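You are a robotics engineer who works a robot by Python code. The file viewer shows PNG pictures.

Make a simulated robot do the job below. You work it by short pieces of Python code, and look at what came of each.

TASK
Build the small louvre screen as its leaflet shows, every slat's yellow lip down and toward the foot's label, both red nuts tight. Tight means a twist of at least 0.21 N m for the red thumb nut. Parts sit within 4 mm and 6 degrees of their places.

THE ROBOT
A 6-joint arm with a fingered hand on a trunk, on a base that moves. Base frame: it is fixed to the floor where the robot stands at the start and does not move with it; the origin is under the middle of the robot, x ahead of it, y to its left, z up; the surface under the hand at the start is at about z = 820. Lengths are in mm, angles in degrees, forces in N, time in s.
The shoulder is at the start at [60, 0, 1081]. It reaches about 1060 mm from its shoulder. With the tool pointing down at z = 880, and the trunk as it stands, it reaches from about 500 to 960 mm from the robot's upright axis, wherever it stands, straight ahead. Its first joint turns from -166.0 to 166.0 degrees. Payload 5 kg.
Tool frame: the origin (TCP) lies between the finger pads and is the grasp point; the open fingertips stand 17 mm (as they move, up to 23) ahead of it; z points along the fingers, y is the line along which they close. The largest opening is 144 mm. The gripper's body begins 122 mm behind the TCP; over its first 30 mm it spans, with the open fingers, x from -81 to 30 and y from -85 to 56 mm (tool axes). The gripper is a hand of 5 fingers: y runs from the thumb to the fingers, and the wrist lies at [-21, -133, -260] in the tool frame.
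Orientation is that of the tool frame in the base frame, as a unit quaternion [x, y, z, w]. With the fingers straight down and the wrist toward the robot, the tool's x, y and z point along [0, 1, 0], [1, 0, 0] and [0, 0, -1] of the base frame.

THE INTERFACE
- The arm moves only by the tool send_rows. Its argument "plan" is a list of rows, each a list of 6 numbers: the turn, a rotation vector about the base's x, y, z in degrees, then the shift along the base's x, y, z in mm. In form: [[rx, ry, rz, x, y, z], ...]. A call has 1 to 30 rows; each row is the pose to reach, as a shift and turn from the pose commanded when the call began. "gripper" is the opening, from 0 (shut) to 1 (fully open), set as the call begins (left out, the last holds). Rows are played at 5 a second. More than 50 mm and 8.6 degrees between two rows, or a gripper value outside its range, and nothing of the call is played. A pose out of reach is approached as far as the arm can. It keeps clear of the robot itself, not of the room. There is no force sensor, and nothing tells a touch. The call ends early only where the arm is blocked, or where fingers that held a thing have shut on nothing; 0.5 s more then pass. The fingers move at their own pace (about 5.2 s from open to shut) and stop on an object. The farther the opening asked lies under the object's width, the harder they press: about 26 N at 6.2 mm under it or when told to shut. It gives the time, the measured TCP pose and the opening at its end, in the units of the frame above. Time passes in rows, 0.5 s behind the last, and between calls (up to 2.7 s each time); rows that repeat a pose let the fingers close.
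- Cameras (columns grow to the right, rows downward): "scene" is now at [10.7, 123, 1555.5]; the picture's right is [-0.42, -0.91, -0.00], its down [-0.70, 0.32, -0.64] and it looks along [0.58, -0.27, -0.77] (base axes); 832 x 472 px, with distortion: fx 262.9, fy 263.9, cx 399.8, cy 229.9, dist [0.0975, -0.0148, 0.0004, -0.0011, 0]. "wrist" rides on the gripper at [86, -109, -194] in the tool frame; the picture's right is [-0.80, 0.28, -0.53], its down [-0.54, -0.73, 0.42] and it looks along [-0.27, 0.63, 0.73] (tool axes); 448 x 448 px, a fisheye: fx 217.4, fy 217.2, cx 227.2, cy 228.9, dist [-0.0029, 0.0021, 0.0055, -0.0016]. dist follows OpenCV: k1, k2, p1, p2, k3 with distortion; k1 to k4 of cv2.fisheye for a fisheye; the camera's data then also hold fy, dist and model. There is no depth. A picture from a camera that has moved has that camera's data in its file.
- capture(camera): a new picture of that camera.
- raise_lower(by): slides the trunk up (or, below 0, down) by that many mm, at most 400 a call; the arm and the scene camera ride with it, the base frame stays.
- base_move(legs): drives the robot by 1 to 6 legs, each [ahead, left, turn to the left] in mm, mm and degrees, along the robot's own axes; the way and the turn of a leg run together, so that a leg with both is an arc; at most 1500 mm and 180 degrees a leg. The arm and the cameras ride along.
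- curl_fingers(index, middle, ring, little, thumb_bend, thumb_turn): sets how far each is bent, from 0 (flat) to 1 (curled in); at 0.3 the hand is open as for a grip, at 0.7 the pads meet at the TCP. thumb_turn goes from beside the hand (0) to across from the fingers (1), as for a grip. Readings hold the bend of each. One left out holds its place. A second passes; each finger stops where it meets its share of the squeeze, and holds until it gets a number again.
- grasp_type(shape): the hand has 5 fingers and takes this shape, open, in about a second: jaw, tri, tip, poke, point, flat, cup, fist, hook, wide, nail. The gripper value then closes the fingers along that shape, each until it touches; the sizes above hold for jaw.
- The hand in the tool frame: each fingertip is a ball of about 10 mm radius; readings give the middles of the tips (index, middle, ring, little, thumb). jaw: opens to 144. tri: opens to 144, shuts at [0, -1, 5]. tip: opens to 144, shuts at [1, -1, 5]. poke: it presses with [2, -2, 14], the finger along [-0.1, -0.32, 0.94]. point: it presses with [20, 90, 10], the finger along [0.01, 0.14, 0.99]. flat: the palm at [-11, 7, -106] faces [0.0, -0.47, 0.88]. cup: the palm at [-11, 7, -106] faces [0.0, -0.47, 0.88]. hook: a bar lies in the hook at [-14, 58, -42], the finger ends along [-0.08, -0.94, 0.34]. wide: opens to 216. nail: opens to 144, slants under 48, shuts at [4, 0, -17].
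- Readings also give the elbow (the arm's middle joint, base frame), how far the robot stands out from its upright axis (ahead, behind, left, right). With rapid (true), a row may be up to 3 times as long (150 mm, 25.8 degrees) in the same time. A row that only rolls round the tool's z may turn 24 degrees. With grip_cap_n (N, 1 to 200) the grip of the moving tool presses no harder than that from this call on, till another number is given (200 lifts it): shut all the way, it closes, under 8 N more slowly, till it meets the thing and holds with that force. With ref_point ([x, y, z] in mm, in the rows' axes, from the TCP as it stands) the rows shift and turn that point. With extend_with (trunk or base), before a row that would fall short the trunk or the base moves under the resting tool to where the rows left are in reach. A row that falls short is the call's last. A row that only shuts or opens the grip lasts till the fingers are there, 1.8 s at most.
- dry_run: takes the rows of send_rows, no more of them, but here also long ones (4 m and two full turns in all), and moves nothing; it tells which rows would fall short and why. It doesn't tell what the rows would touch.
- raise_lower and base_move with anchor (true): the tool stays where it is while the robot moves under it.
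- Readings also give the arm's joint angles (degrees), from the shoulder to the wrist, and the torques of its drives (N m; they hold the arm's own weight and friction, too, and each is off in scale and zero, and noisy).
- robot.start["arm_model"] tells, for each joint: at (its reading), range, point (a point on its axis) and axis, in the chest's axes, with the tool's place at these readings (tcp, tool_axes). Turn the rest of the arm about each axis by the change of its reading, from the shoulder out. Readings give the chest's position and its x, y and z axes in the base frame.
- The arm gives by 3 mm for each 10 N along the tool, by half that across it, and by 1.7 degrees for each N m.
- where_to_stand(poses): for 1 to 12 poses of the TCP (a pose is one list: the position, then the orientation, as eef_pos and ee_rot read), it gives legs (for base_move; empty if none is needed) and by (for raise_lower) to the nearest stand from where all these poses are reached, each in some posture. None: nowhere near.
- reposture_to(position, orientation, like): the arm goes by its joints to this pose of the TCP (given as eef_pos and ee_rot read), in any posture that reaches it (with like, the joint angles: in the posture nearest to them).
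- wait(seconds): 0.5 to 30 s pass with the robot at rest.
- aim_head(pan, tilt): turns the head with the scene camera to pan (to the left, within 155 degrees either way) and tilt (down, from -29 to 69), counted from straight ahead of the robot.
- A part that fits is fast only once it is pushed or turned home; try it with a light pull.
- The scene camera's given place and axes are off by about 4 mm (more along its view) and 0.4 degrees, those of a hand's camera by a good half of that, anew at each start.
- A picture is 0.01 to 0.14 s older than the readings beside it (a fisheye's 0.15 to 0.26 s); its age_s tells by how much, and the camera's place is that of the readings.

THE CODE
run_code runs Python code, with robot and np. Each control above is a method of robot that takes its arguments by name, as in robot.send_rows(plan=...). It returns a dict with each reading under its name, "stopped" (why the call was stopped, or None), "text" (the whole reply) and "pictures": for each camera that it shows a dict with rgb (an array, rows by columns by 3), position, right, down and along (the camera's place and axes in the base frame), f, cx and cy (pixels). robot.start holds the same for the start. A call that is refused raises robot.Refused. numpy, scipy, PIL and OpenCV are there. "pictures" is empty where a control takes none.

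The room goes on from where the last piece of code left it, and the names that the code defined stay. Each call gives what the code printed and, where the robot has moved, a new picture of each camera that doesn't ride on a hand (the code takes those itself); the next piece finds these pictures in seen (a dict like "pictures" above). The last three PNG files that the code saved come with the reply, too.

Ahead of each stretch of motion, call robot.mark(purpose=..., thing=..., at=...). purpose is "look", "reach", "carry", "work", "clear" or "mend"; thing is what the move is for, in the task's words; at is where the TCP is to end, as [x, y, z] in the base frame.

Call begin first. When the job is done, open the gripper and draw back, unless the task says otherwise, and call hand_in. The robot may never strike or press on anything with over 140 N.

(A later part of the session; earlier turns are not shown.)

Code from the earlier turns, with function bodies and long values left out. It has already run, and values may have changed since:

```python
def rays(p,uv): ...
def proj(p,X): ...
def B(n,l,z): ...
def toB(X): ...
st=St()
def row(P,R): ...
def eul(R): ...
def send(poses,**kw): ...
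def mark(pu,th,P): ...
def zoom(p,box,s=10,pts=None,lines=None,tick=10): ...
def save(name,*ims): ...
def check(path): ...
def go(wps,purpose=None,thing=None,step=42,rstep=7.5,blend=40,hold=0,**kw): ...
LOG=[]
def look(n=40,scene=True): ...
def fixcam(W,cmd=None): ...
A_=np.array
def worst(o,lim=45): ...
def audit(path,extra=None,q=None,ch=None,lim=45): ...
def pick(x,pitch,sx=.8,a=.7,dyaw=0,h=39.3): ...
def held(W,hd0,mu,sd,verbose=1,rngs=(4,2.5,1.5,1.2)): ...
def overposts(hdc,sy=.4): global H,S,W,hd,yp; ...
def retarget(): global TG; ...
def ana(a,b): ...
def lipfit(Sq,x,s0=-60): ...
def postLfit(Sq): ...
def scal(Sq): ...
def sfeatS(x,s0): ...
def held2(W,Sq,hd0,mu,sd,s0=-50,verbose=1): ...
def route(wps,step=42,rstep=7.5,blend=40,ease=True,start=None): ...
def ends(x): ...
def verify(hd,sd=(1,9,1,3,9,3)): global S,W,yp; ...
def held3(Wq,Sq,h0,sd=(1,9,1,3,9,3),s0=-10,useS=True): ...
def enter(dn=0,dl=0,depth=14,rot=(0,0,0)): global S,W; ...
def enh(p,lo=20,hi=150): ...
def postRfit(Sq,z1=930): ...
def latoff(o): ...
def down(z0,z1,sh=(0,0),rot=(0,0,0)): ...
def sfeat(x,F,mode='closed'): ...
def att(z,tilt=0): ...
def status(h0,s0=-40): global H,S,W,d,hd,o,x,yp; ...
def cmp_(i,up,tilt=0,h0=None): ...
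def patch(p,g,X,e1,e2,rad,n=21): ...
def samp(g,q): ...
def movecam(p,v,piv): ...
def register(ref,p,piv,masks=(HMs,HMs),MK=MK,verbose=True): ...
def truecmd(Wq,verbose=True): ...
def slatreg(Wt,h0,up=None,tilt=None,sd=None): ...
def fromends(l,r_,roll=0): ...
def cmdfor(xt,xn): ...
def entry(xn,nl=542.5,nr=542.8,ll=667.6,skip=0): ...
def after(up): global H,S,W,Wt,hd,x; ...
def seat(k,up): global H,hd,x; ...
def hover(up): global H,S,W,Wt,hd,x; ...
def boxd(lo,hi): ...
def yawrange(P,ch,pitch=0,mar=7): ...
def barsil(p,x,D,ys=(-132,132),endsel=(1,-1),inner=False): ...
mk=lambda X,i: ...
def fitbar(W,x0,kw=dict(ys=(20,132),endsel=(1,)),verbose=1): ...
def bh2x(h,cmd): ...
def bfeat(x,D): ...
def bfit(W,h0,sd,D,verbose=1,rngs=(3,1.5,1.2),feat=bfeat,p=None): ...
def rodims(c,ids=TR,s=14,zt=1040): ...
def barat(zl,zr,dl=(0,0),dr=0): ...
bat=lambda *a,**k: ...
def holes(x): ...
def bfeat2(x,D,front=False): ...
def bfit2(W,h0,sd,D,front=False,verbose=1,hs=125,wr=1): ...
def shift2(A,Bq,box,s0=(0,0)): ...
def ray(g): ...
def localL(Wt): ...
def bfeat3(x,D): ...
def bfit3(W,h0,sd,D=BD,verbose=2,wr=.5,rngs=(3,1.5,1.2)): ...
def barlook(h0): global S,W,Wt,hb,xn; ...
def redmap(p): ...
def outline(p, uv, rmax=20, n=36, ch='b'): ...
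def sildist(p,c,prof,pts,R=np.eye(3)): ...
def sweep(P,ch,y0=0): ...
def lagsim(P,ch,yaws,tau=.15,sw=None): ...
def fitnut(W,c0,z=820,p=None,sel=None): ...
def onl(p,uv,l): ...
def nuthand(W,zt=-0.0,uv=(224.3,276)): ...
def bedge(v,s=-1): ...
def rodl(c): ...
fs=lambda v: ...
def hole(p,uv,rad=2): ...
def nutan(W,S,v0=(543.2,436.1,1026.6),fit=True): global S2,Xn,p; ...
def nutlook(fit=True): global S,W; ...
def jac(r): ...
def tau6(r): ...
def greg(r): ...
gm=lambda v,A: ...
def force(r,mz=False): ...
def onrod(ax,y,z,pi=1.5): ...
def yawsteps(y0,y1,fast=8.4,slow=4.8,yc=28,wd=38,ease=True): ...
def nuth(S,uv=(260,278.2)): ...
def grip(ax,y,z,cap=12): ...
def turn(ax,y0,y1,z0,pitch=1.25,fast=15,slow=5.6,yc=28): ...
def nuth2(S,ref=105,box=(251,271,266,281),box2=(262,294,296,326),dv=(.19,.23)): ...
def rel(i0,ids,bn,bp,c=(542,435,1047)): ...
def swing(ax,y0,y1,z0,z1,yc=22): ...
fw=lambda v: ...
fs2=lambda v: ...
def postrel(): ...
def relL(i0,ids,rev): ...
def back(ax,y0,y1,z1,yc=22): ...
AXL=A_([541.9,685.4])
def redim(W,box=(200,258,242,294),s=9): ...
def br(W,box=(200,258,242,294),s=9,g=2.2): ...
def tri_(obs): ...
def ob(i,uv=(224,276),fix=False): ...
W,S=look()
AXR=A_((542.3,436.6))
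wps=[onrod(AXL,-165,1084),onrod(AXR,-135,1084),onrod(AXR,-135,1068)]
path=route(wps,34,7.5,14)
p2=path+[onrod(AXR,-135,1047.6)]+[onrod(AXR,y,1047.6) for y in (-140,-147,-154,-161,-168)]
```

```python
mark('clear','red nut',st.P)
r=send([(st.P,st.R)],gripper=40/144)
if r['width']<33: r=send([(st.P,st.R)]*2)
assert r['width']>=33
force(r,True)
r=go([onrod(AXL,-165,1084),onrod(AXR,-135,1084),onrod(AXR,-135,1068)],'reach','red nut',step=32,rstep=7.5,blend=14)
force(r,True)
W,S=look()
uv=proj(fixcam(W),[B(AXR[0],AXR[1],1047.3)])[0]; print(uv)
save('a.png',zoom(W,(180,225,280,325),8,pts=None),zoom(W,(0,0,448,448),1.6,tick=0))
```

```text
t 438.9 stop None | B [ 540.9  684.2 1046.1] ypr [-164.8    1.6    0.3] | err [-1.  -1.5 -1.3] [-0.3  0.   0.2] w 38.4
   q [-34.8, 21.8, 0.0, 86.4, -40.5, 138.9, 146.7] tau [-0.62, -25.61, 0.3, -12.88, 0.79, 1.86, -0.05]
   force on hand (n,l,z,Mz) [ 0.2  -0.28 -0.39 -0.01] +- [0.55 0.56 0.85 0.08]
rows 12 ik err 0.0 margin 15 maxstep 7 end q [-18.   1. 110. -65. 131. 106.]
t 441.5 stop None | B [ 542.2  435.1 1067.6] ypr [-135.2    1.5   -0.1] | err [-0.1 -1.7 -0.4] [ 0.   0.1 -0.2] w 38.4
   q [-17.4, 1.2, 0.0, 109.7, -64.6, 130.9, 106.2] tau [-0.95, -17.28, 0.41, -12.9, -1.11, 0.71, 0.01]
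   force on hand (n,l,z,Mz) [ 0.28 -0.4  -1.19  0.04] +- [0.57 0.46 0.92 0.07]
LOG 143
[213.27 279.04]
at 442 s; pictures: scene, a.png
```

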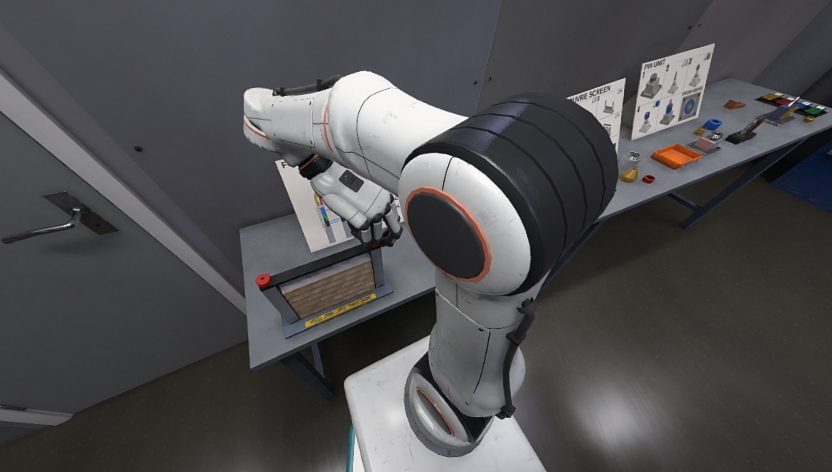

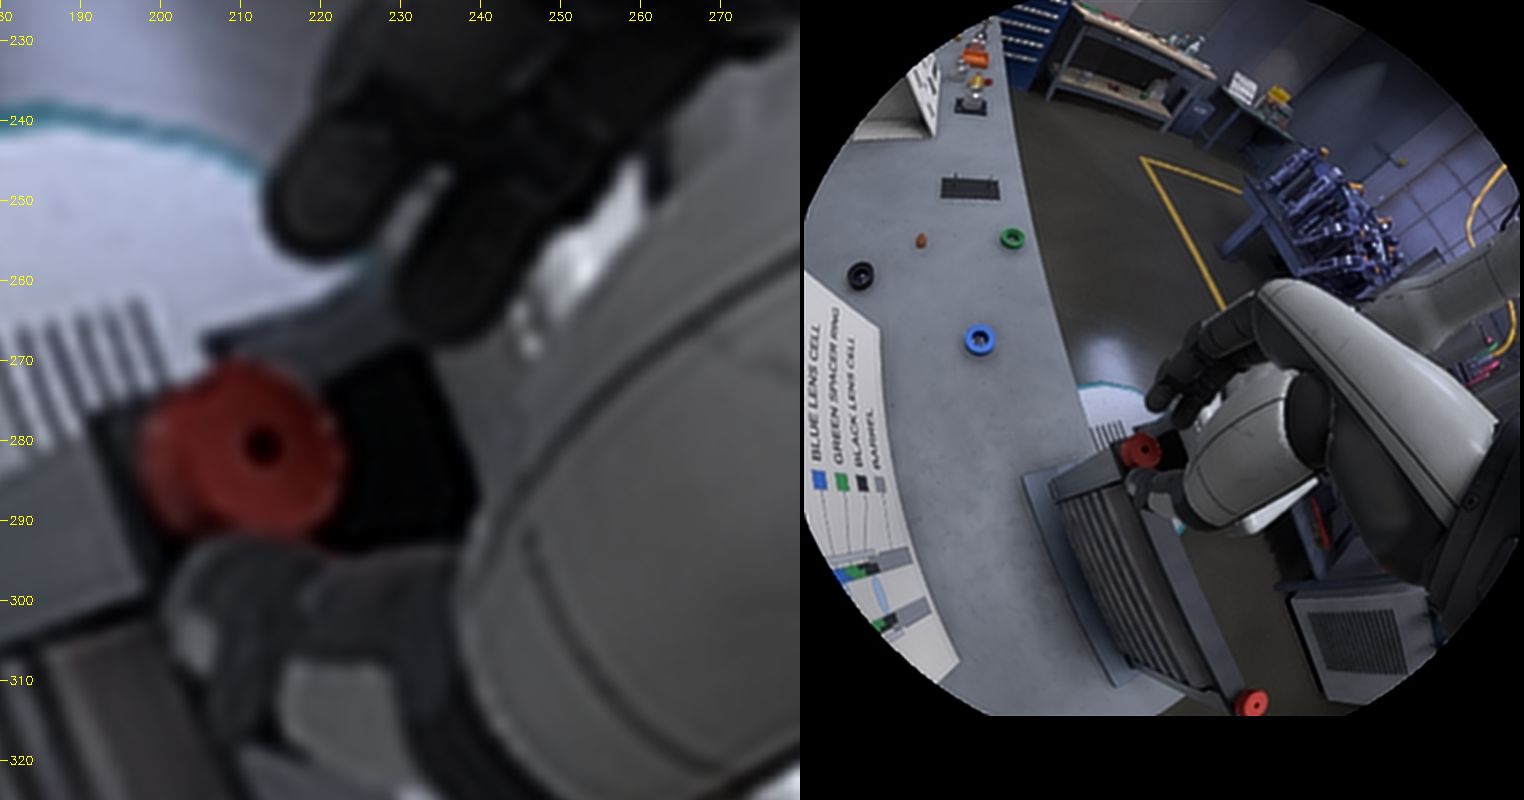

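```python
h,u=nuthand(W,1068-1047.6+.3,(212.8,280.6)); print(h,u)
d=st.R@np.array([h[0]+.3,h[1]+1.0,0]); print(toB(d)); 
AXR2=AXR+toB(d)[:2]; print(AXR2)
```

```text
[-0.19 -2.45 20.7 ] [212.99 280.65]
[ 1.11  0.94 -0.04]
[543.41 437.54]
at 442 s; pictures: none, as the robot has not moved
```

```python
AXR2=A_((543.2,437.4))
mark('reach','red nut',onrod(AXR2,-135,1047.0)[0])
r=send([onrod(AXR2,-135,z) for z in (1060,1051,1047.0)]); f=force(r,True)
assert np.linalg.norm(f[:3])<4
r=grip(AXR2,-135,1047.0,cap=200)
W,S=look(scene=False); print(nuthand(W,.3))
r=turn(AXR2,-135,-157,1047.0,1.0,fast=6)
W,S=look(); print(nuthand(W,.3))
save('a.png',*[br(LOG[i][0],(195,240,255,310),6) for i in (141,142,144,145)])
```

```text
t 442.4 stop None | B [ 543.2  436.1 1045.8] ypr [-135.4    1.8   -0. ] | err [ 0.1 -1.5 -1.2] [-0.2  0.2 -0.4] w 38.4
   q [-17.5, 2.4, 0.0, 111.4, -61.7, 126.5, 110.1] tau [-0.12, -17.88, 0.24, -12.69, -0.92, 0.69, -0.02]
   force on hand (n,l,z,Mz) [-0.16 -0.35  0.11  0.06] +- [0.53 0.45 0.9  0.07]
t 444.1 stop None | B [ 543.7  436.1 1045.4] ypr [-135.3    1.7    0.1] | err [ 0.6 -1.5 -1.6] [-0.2  0.1 -0.3] w 16.6
   q [-17.5, 2.4, 0.0, 111.4, -61.6, 126.3, 110.1] tau [-0.35, -17.61, 0.05, -12.49, -1.07, 0.95, 0.01]
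[[11.6, 17.9, 5.3], [-12.8, 18.9, 6.3], [-34.5, -8.9, -86.7], [-51.2, -10.4, -94.9], [-0.2, -20.2, 4.0]]
   force on hand (n,l,z,Mz) [ 0.98  0.16 -0.98  0.06] +- [0.53 0.45 0.9  0.07]
LOG 144
(array([-2.65,  0.77,  0.3 ]), array([224.75, 274.87]))
rows 5 ik err 0.0 margin 32 maxstep 3 end q [-12.   6. 107. -56. 132. 121.]
t 445.6 stop None | B [ 543.9  435.8 1045.6] ypr [-156.6    1.8    0.2] | err [ 0.7 -1.8 -1.3] [-0.3  0.2  0.4] w 15.7
   q [-11.7, 6.3, 0.0, 106.8, -56.3, 132.5, 120.4] tau [-1.72, -19.92, 0.14, -12.01, 0.95, 2.32, -0.04]
[[12.8, 16.6, 5.3], [-12.3, 20.0, 7.3], [-35.5, -6.6, -93.0], [-51.8, -7.7, -100.0], [-4.7, -18.8, 3.8]]
   force on hand (n,l,z,Mz) [ 2.48 -4.58 -1.61  0.28] +- [0.62 0.39 0.92 0.07]
LOG 145
(array([-4.3 ,  4.18,  0.3 ]), array([226.83, 273.  ]))
at 446 s; pictures: scene, a.png
```

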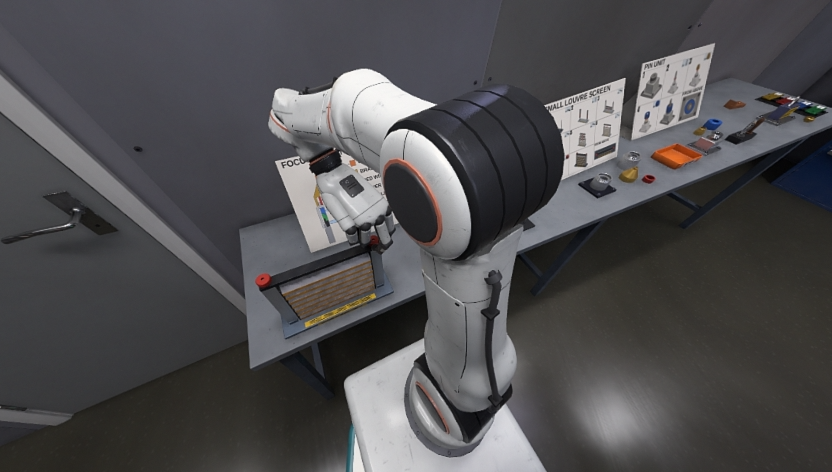

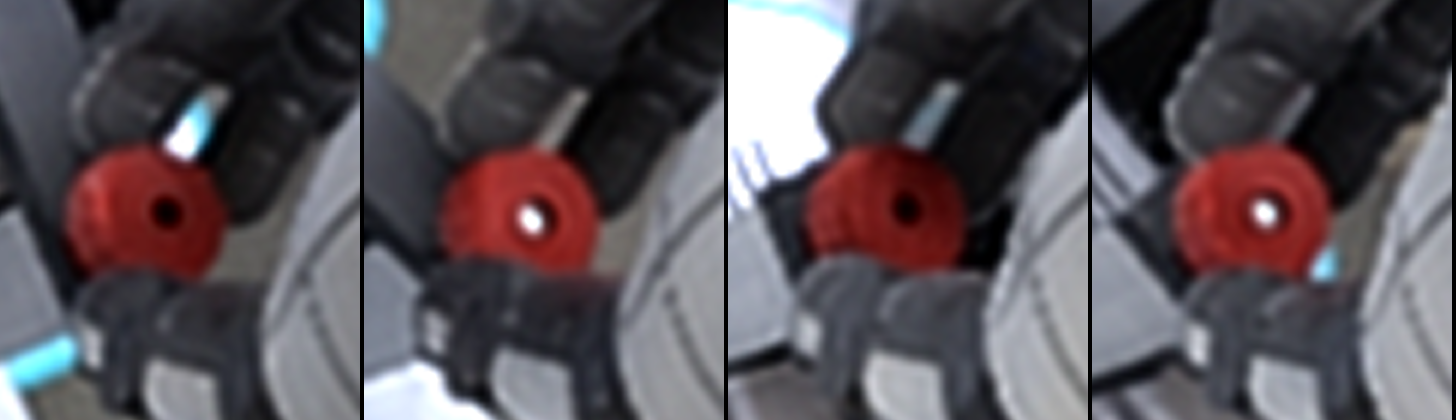

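```python
wps=[(B(543.2,437.5,1095),st.R.copy()),(B(490,290,1150),st.R.copy())]
audit(route(wps,36,7.5,20))
mark('clear','louvre screen',wps[-1][0])
r=send([(st.P,st.R)],gripper=44/144)
if r['width']<33: r=send([(st.P,st.R)]*2)
assert r['width']>=33
r=go(wps,step=36,blend=20,gripper=80/144)
force(r,True)
W,S=look()
save('a.png',zoom(S,(235,215,415,355),8))
save('b.png',zoom(S,(0,0,832,472),1.8,tick=0))
save('c.png',zoom(W,(0,0,448,448),2.2,tick=0))
```

```text
rows 8 ik 0.0 margin 14 end [  7.  -7. 106. -82. 150.  85.] {'postR': (36, 'thumb', 0.0), 'rodR': (18, 'thumb', 0.0), 'stack': (25, 'thumb', 0.0), 'nutR': (7, 'thumb', 0.0)}
t 447.3 stop None | B [ 542.2  437.1 1046. ] ypr [-157.1    1.8    0. ] | err [-1.  -0.5 -0.9] [-0.1  0.3 -0.1] w 45.7
   q [-11.7, 6.3, 0.0, 106.8, -56.1, 132.6, 120.6] tau [-0.31, -18.41, 0.11, -12.52, -0.44, 1.11, -0.05]
rows 8 ik err 0.0 margin 14 maxstep 8 end q [  8.  -6. 106. -82. 150.  85.]
t 450.0 stop None | B [ 491.   288.  1148.8] ypr [-157.1    1.8    0. ] | err [ 1.  -2.  -1.2] [-0.1  0.3 -0.1] w 77.2
   q [7.4, -6.3, 0.0, 106.1, -81.9, 149.9, 85.4] tau [-1.08, -13.43, 0.41, -13.57, -1.22, -0.16, 0.02]
   force on hand (n,l,z,Mz) [-1.52 -0.42  0.32  0.08] +- [0.92 0.36 1.03 0.06]
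LOG 146
at 450 s; pictures: scene, a.png, b.png, c.png
```

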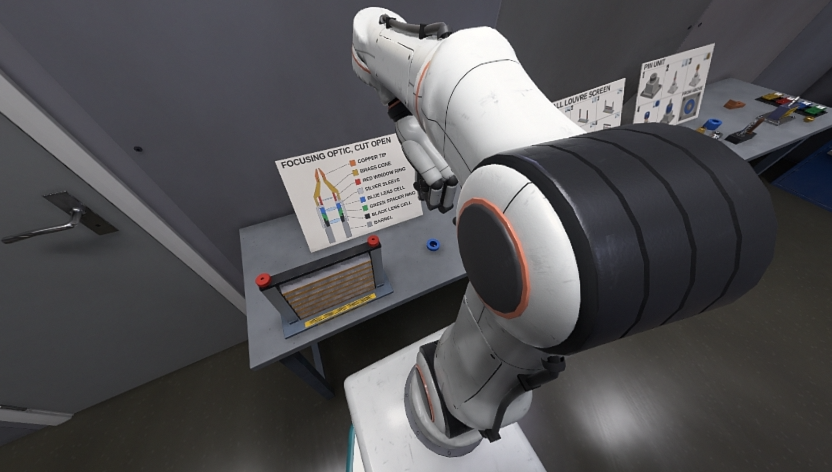

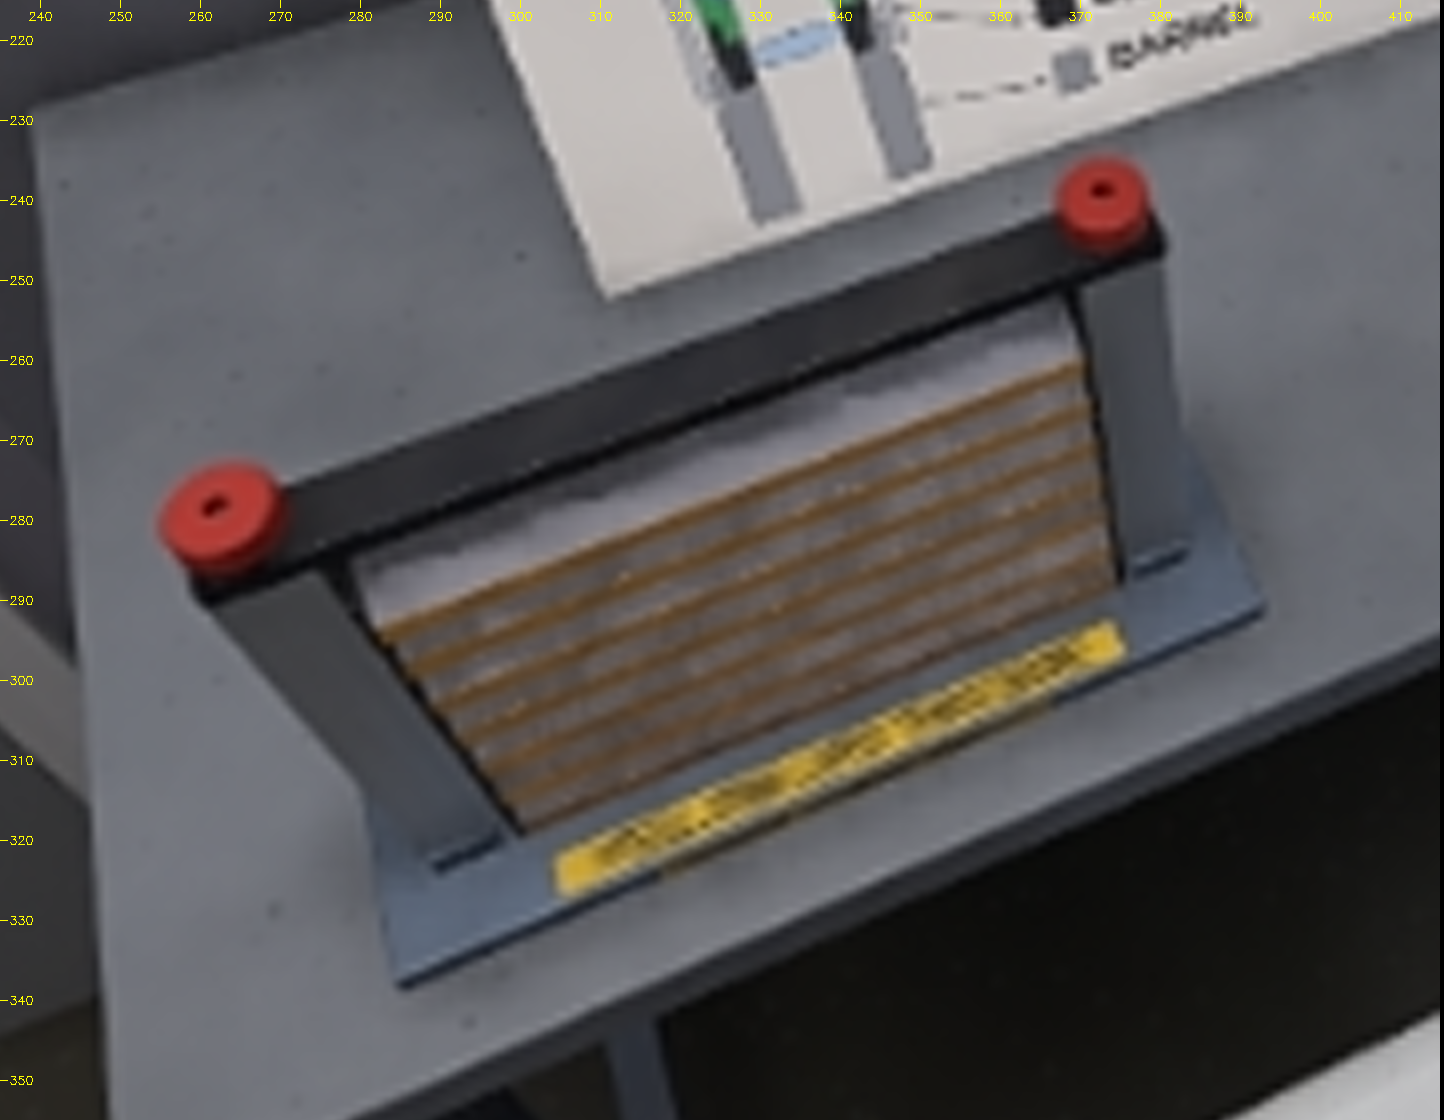

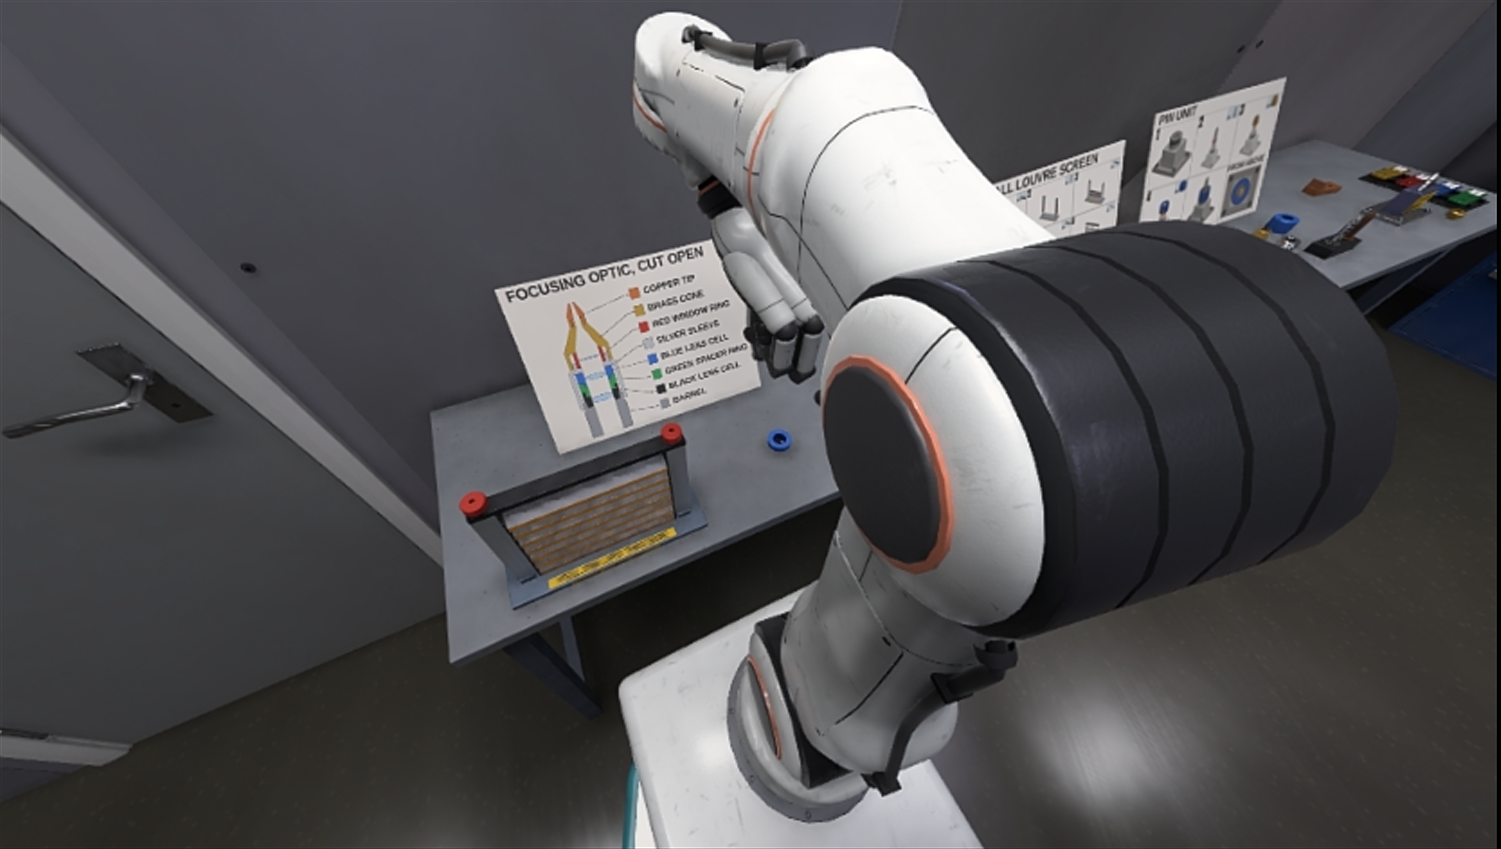

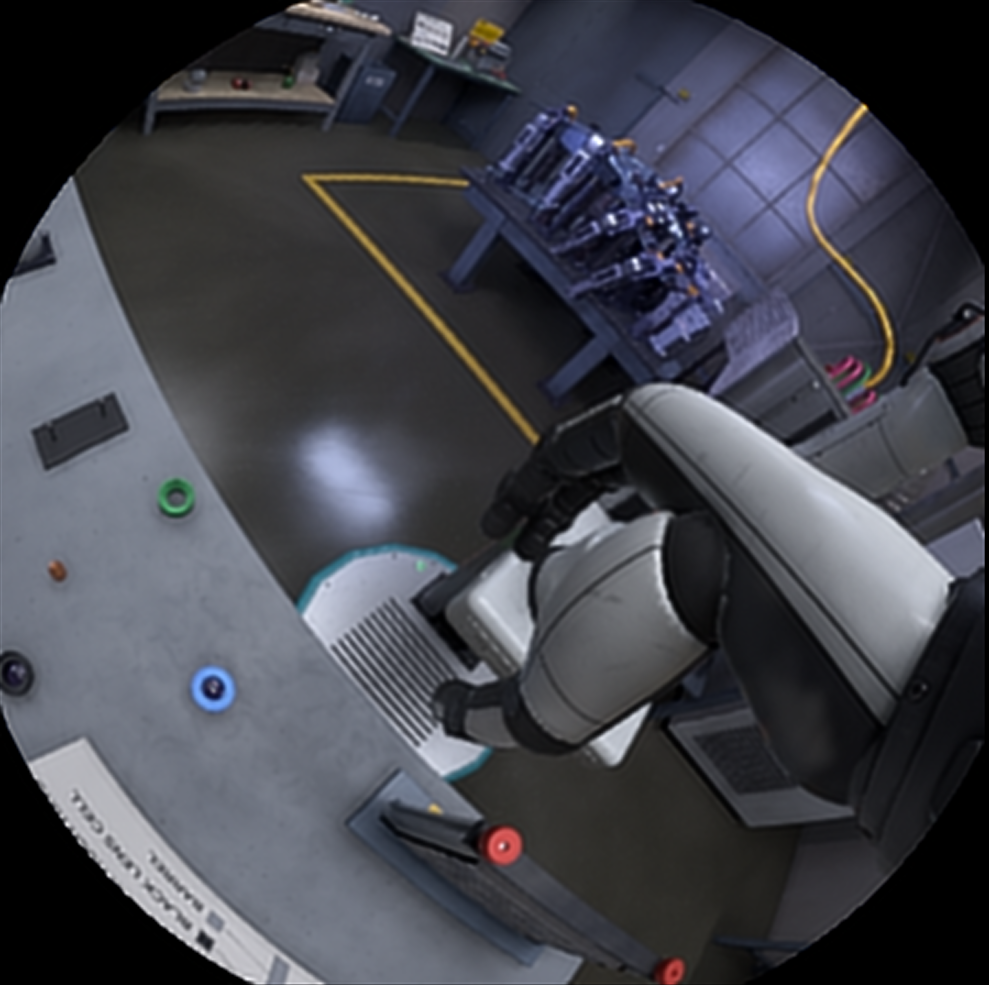

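```python
S0=robot.start['pictures']['scene']
save('a.png',np.vstack([zoom(S0,(0,0,832,472),1.6,tick=0),zoom(LOG[142][1],(0,0,832,472),1.6,tick=0)]))
save('b.png',zoom(LOG[142][1],(530,70,640,195),8))
Sn=LOG[142][1]
def onz(p,u,z):
    d=rays(p,A_(u))[0]; o=np.array(p['position']); return o+d*(z-o[2])/d[2]
pts=[onz(Sn,u,828) for u in ((433,244),(496,243),(440,201),(468,212),(517,218),(649,179),(628,176),(677,157))]
save('c.png',zoom(S0,(150,50,750,400),2.4,pts=np.array(pts),tick=0))
```

```text
at 450 s; pictures: a.png, b.png, c.png
```

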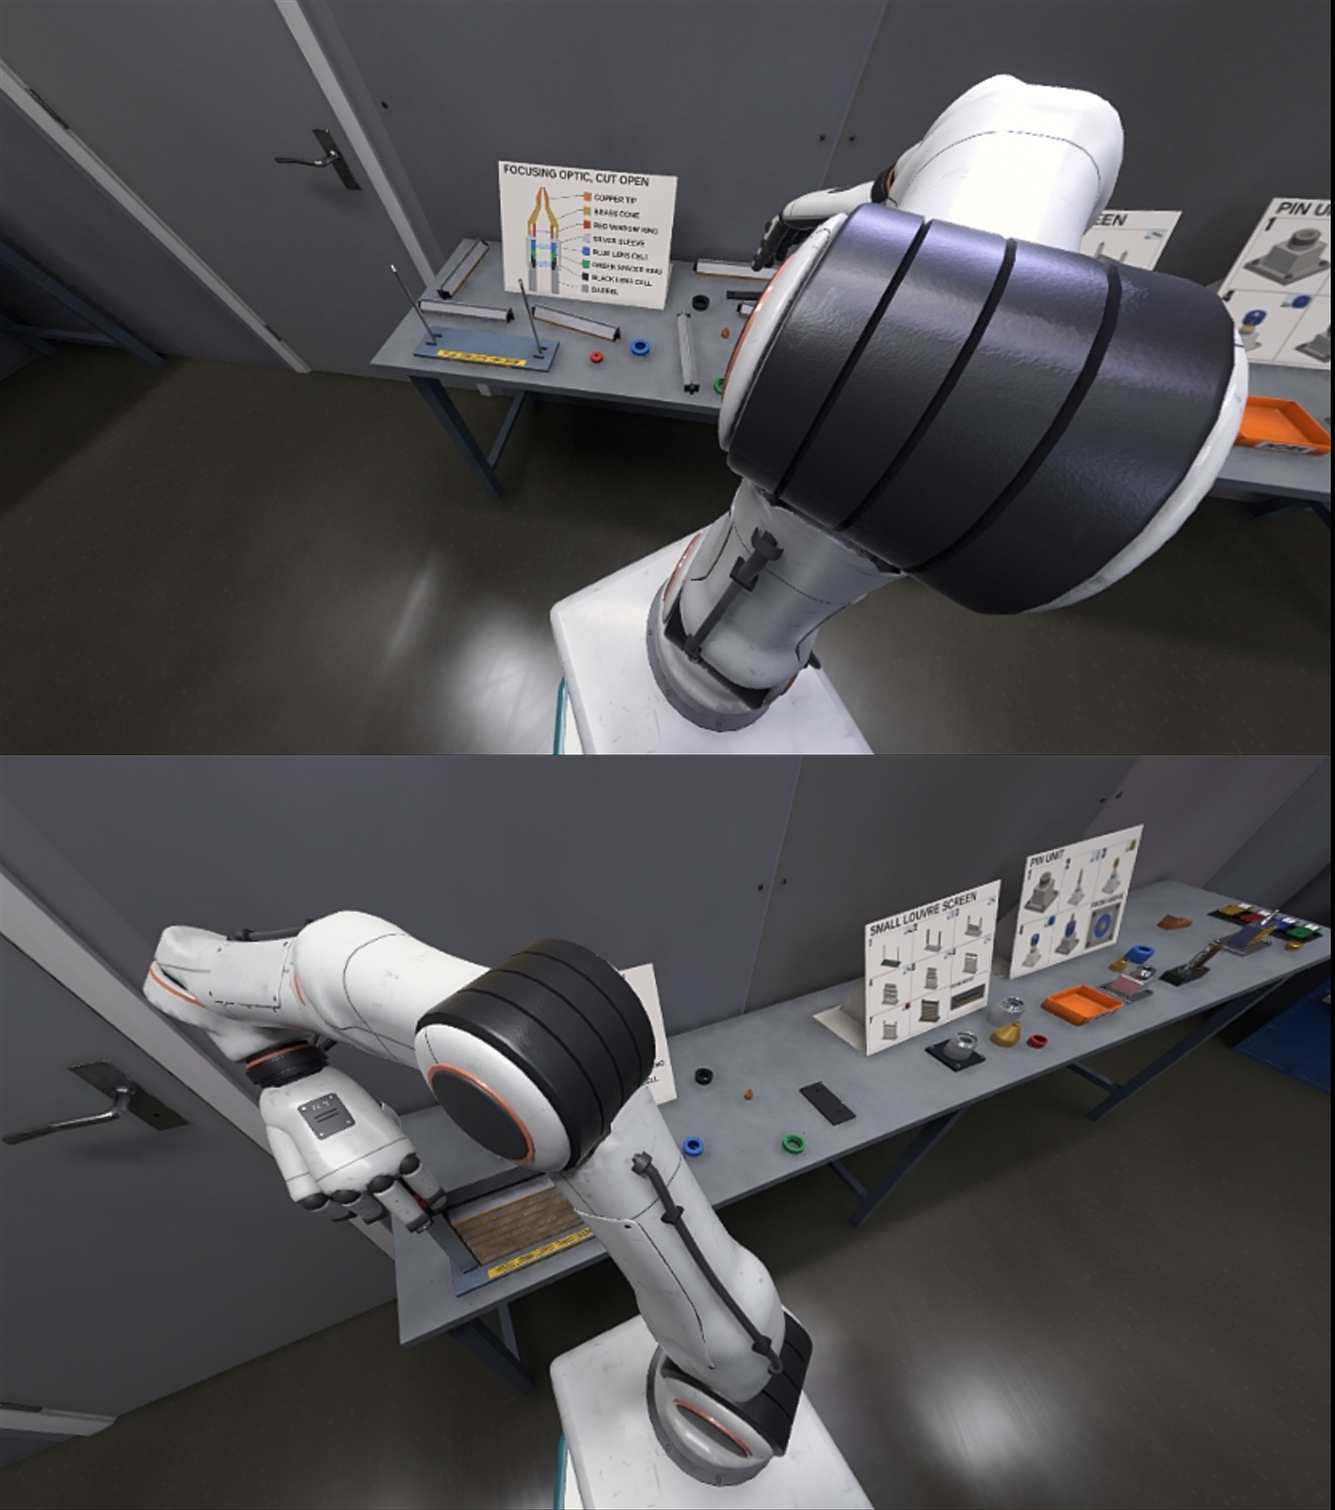

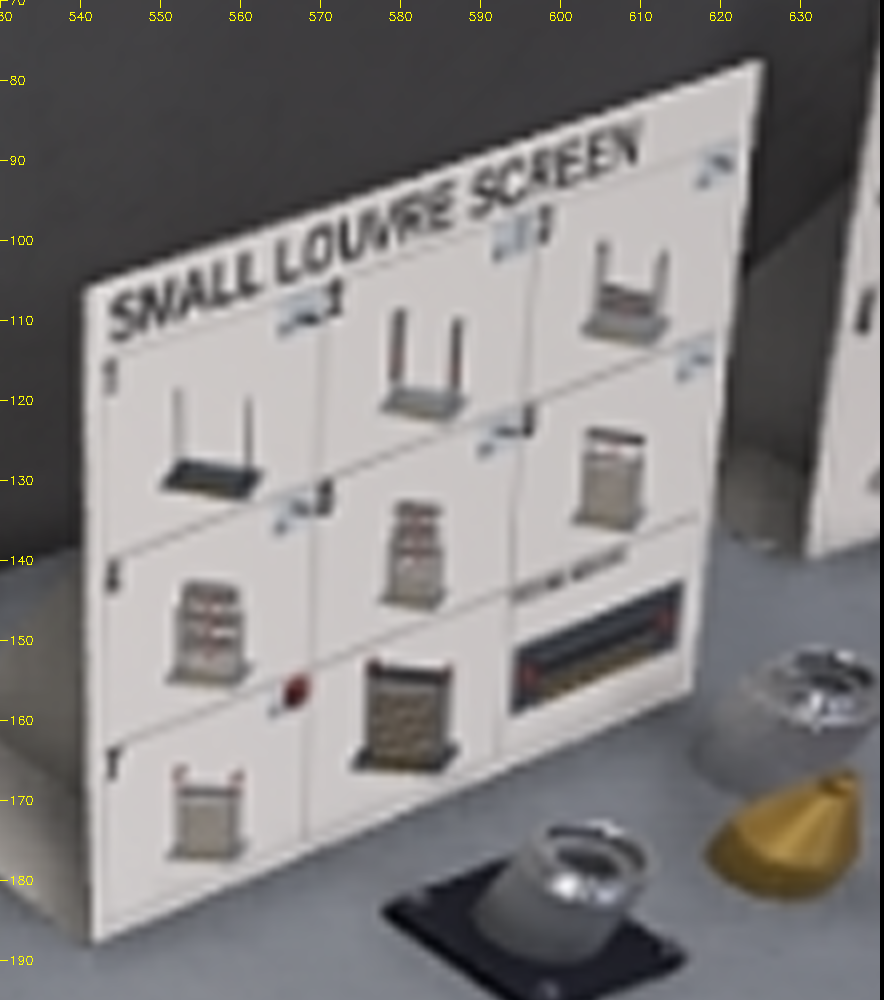

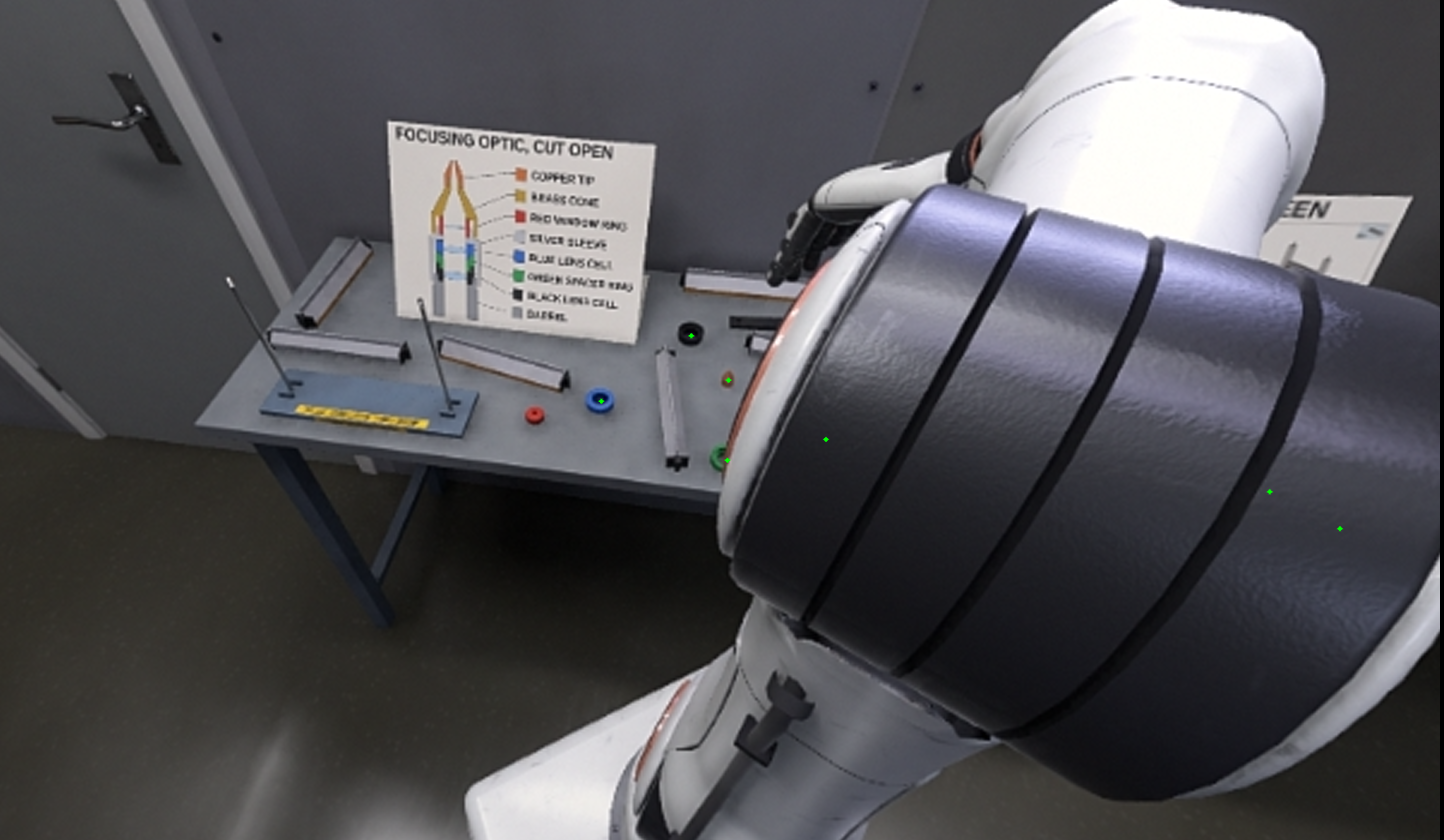

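Request:
hand_in()

```text
Handed in.
```

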